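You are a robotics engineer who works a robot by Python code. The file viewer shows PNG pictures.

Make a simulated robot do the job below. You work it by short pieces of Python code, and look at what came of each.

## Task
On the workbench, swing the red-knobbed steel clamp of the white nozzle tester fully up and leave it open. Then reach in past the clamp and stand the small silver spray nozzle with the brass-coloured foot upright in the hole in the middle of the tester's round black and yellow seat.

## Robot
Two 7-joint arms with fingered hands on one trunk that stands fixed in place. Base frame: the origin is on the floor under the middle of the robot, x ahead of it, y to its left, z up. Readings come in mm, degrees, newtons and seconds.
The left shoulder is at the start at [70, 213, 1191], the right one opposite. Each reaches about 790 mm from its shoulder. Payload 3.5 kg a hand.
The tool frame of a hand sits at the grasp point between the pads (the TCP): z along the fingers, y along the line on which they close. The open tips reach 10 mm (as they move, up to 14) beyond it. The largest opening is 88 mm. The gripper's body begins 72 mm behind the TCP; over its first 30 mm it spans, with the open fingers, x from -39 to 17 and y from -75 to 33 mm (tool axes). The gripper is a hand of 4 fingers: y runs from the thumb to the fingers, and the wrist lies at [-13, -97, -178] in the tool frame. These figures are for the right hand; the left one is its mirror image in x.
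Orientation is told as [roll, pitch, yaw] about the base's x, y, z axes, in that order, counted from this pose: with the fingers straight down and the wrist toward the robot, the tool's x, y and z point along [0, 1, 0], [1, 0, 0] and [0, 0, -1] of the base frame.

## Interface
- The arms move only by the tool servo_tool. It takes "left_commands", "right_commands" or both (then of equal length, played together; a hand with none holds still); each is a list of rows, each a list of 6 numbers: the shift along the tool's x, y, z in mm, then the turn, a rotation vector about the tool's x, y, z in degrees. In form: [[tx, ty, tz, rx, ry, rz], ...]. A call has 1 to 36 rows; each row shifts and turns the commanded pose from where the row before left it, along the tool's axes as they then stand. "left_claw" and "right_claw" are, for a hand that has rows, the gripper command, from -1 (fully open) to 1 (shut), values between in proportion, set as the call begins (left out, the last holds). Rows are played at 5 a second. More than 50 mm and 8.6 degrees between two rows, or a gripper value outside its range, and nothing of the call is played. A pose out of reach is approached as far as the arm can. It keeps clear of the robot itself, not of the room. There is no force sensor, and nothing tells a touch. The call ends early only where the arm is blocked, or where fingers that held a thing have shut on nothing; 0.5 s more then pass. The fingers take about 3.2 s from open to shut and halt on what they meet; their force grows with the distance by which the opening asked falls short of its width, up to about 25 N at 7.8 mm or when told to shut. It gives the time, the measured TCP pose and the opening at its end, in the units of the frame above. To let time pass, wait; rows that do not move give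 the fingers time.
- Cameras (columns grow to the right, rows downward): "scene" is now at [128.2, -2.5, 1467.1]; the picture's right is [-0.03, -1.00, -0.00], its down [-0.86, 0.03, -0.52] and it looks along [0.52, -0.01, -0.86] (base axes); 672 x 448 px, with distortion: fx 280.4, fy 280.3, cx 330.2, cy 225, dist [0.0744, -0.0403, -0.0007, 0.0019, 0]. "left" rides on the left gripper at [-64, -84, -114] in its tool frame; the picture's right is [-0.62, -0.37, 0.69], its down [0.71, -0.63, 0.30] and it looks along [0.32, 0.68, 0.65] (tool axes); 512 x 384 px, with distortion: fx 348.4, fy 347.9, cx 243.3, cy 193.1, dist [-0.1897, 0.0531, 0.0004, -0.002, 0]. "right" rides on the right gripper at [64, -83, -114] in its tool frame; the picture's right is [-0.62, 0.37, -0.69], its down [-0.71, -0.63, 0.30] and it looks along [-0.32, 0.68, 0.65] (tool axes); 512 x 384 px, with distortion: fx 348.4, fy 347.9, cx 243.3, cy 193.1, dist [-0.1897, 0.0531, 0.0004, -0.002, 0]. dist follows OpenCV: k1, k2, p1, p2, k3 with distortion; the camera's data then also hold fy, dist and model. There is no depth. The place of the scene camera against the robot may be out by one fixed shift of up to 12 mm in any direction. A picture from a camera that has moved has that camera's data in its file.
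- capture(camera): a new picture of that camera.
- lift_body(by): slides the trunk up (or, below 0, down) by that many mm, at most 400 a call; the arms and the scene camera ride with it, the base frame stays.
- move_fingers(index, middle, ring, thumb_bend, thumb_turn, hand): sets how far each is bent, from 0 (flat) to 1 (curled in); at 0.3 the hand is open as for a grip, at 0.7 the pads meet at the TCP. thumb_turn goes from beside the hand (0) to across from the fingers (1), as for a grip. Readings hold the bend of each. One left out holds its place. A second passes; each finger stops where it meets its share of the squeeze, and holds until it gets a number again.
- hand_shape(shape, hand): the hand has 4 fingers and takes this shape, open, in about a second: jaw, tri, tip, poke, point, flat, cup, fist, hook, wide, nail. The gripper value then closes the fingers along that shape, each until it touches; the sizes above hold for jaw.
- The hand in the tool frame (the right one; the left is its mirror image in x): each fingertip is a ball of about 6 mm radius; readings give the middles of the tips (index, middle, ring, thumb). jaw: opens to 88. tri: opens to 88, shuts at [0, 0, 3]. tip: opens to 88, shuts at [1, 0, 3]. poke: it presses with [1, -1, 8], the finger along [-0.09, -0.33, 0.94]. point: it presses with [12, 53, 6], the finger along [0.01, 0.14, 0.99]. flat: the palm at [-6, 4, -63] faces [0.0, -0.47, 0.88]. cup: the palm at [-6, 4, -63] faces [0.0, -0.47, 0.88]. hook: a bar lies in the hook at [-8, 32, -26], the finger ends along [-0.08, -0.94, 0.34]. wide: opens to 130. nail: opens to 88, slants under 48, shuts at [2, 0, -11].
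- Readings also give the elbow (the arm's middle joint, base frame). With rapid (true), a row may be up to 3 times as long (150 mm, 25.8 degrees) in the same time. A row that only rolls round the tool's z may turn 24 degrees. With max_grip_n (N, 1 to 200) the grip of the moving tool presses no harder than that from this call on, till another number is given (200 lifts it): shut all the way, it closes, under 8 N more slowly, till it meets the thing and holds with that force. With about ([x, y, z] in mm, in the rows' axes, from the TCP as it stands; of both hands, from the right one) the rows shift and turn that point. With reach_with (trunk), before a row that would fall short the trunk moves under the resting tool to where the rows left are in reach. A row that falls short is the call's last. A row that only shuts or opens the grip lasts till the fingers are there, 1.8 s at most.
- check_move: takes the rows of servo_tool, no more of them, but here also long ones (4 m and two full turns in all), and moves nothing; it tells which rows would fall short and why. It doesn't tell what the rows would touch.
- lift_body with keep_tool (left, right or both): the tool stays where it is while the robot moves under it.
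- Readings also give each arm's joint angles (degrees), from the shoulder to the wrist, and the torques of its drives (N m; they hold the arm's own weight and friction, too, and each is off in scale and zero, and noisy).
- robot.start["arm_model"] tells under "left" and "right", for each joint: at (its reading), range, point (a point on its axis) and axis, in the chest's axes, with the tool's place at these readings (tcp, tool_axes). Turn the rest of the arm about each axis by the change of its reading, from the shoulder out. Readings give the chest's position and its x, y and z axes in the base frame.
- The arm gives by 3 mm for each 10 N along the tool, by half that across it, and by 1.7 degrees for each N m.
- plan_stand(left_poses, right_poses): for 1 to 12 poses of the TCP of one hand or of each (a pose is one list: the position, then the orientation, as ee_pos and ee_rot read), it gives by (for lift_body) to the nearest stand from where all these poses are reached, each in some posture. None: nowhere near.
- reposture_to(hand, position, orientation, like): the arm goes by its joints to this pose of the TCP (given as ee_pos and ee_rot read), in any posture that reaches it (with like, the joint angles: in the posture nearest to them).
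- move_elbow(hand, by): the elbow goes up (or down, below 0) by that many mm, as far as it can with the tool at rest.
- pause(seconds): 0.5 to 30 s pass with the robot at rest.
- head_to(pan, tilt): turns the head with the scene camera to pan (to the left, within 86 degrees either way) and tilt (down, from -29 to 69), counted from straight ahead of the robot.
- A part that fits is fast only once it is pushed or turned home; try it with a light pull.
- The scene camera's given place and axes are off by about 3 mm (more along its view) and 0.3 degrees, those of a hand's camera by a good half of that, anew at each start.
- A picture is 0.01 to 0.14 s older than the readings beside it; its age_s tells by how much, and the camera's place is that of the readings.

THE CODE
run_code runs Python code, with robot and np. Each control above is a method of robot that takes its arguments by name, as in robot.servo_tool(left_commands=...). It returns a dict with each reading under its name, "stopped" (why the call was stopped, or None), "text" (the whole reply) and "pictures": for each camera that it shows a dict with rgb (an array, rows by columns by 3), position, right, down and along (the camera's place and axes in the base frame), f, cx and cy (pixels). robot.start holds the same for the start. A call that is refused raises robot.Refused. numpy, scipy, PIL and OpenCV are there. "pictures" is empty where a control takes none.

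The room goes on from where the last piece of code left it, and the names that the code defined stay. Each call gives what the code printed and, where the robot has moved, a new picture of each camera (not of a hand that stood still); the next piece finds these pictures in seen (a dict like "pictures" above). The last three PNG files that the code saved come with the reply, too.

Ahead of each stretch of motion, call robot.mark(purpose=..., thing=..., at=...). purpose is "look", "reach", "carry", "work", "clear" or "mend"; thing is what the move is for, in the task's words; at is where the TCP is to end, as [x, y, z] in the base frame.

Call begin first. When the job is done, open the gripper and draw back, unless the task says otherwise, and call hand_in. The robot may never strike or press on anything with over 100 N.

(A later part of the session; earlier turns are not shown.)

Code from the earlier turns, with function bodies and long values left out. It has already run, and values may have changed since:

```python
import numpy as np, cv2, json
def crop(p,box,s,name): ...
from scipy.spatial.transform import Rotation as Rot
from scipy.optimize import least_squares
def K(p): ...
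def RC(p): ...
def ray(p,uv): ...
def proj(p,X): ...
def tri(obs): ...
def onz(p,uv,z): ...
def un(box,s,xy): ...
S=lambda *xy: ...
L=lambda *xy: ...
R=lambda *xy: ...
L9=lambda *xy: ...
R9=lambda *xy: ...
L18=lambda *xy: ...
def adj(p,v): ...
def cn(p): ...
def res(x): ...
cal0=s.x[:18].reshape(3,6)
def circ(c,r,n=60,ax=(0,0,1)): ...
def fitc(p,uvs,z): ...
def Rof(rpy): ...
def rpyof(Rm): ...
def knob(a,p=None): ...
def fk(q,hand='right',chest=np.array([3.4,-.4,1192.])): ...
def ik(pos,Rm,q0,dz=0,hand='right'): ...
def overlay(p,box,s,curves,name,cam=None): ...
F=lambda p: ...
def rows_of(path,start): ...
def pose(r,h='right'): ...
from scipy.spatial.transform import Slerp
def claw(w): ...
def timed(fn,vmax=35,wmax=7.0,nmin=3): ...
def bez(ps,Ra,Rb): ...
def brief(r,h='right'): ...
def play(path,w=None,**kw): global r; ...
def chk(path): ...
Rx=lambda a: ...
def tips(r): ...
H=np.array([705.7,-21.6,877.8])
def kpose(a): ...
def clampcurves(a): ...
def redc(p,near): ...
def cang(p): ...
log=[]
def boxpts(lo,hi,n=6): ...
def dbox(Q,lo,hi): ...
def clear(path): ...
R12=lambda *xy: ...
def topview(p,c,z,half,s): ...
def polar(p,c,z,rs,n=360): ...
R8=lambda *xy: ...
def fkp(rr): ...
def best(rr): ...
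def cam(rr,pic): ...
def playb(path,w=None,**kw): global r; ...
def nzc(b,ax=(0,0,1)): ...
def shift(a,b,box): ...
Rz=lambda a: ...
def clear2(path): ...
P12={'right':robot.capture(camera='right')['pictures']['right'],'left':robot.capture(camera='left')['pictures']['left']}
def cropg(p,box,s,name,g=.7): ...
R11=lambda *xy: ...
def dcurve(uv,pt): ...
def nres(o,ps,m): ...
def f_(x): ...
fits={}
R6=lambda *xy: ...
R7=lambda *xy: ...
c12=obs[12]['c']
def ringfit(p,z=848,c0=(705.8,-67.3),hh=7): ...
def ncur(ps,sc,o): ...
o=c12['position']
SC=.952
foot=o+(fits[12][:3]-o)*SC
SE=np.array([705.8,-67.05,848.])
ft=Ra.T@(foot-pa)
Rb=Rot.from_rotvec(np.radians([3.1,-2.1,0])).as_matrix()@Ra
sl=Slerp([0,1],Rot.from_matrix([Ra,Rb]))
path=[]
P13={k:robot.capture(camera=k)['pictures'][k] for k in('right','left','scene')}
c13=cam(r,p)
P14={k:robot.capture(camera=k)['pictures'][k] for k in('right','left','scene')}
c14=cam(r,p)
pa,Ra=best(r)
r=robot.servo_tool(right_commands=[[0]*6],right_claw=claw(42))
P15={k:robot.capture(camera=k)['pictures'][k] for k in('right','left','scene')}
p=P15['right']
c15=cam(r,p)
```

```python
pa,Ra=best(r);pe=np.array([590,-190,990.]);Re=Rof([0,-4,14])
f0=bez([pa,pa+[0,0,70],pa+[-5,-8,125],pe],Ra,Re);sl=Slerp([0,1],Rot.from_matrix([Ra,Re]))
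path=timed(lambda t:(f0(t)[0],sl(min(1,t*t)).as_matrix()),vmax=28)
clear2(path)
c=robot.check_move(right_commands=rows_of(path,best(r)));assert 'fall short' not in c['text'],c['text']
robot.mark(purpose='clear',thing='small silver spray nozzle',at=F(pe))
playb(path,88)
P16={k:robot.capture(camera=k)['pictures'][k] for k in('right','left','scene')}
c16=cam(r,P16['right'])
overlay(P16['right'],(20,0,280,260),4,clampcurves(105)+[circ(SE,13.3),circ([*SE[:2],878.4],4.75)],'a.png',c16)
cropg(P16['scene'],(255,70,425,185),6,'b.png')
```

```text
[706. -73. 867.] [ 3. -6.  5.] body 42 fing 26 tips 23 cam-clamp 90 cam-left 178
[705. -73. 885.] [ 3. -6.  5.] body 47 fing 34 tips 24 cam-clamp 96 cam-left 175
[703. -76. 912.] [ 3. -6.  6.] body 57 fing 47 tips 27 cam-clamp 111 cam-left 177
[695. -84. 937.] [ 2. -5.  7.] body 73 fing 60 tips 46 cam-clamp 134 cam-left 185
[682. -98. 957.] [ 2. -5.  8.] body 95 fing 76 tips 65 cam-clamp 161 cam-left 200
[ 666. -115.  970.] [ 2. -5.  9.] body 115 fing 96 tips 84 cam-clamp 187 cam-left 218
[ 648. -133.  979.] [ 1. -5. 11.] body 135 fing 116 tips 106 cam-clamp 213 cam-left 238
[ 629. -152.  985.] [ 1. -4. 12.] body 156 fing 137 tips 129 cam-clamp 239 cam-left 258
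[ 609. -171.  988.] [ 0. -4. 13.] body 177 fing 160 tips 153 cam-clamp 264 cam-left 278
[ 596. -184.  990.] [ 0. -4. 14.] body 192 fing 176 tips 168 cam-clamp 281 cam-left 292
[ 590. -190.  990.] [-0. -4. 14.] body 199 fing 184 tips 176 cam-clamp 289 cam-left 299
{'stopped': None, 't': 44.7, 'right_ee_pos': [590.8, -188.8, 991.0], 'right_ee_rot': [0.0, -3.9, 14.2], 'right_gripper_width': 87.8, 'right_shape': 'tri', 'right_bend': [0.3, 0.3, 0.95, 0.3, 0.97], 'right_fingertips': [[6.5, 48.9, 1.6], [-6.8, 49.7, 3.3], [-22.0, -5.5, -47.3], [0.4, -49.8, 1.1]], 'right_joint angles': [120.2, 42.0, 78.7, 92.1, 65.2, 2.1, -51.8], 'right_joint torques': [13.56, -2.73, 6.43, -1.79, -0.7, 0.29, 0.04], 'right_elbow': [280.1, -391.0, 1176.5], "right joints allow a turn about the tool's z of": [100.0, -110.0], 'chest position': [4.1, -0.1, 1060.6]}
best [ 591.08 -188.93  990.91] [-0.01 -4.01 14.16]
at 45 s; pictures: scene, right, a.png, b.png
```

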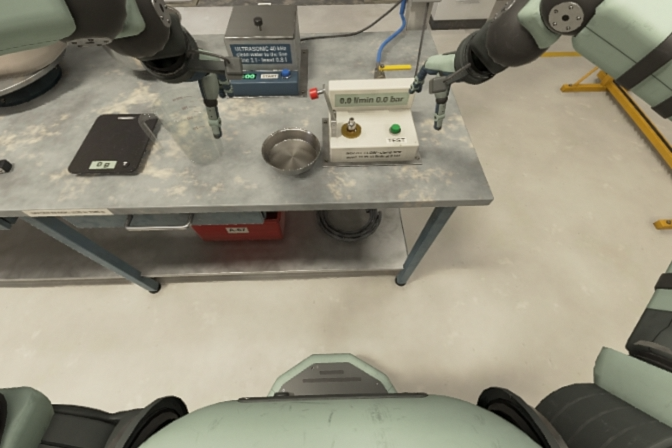

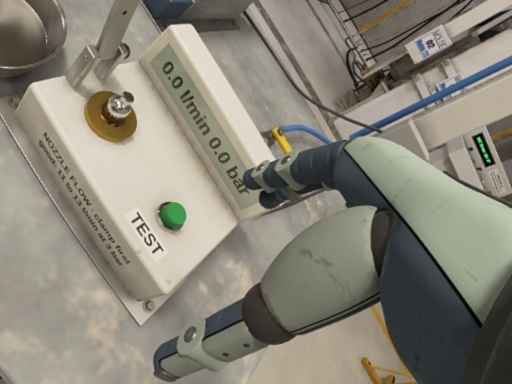

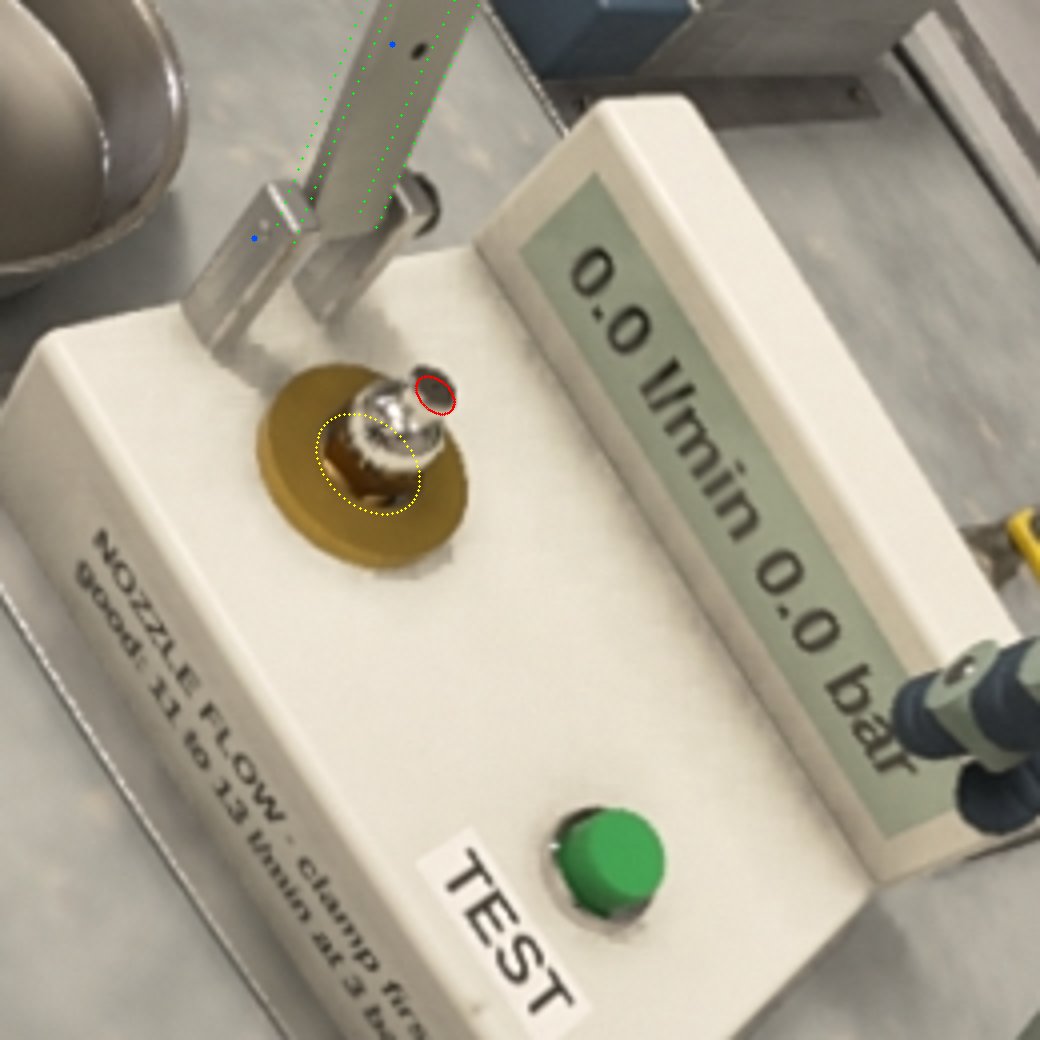

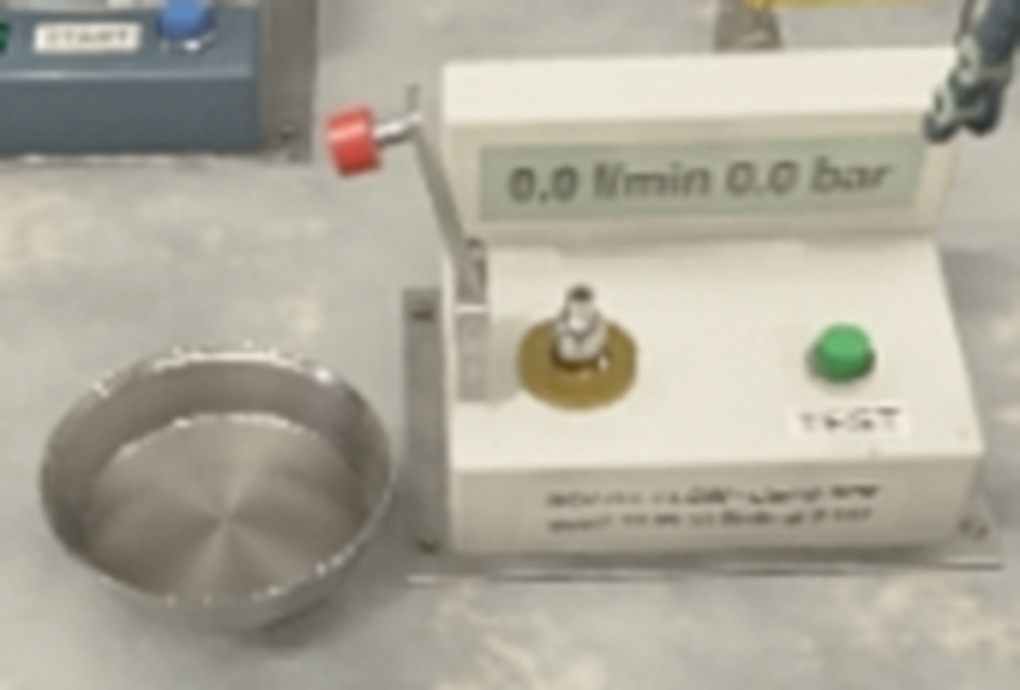

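```python
for pic in(P12['scene'],P16['scene']):
    cm=dict(adj(pic,cal0[0]));x=ringfit(cm)[0];cm['position']=cm['position']+[SE[0]-x[0],SE[1]-x[1],0]
    im=np.zeros_like(pic['rgb']);im[80:105,300:325]=pic['rgb'][80:105,300:325];cm['rgb']=im;print(cang(cm))
# same features at the stop (held) and now
def ang(c,pin,hole,dz):
    f=lambda x:np.r_[proj(c,H+[-20.5,0,0]+x[1:])[0]-pin,proj(c,knob(x[0],H+[0,-45,dz])+x[1:])[0]-hole,x[1:]*.3]
    return least_squares(f,[100,0,0,0]).x
print('at stop',ang(log[-1][2],un((90,210),5,(298,826)),un((90,210),5,(618,532)),3))
print('now',ang(c16,un((20,0),4,(263,228)),un((20,0),4,(419,50)),-3))
```

```text
(array([  1.3, 105.2,  86.1,  41. ]), array([314.05,  94.88]))
(array([  1. , 105.5,  86. ,  39. ]), array([313.49,  94.95]))
at stop [103.45   0.35   0.77   3.09]
now [105.57   1.55   0.62   2.35]
at 45 s; pictures: none, as the robot has not moved
```

Request:
hand_in()

```text
Handed in.
```

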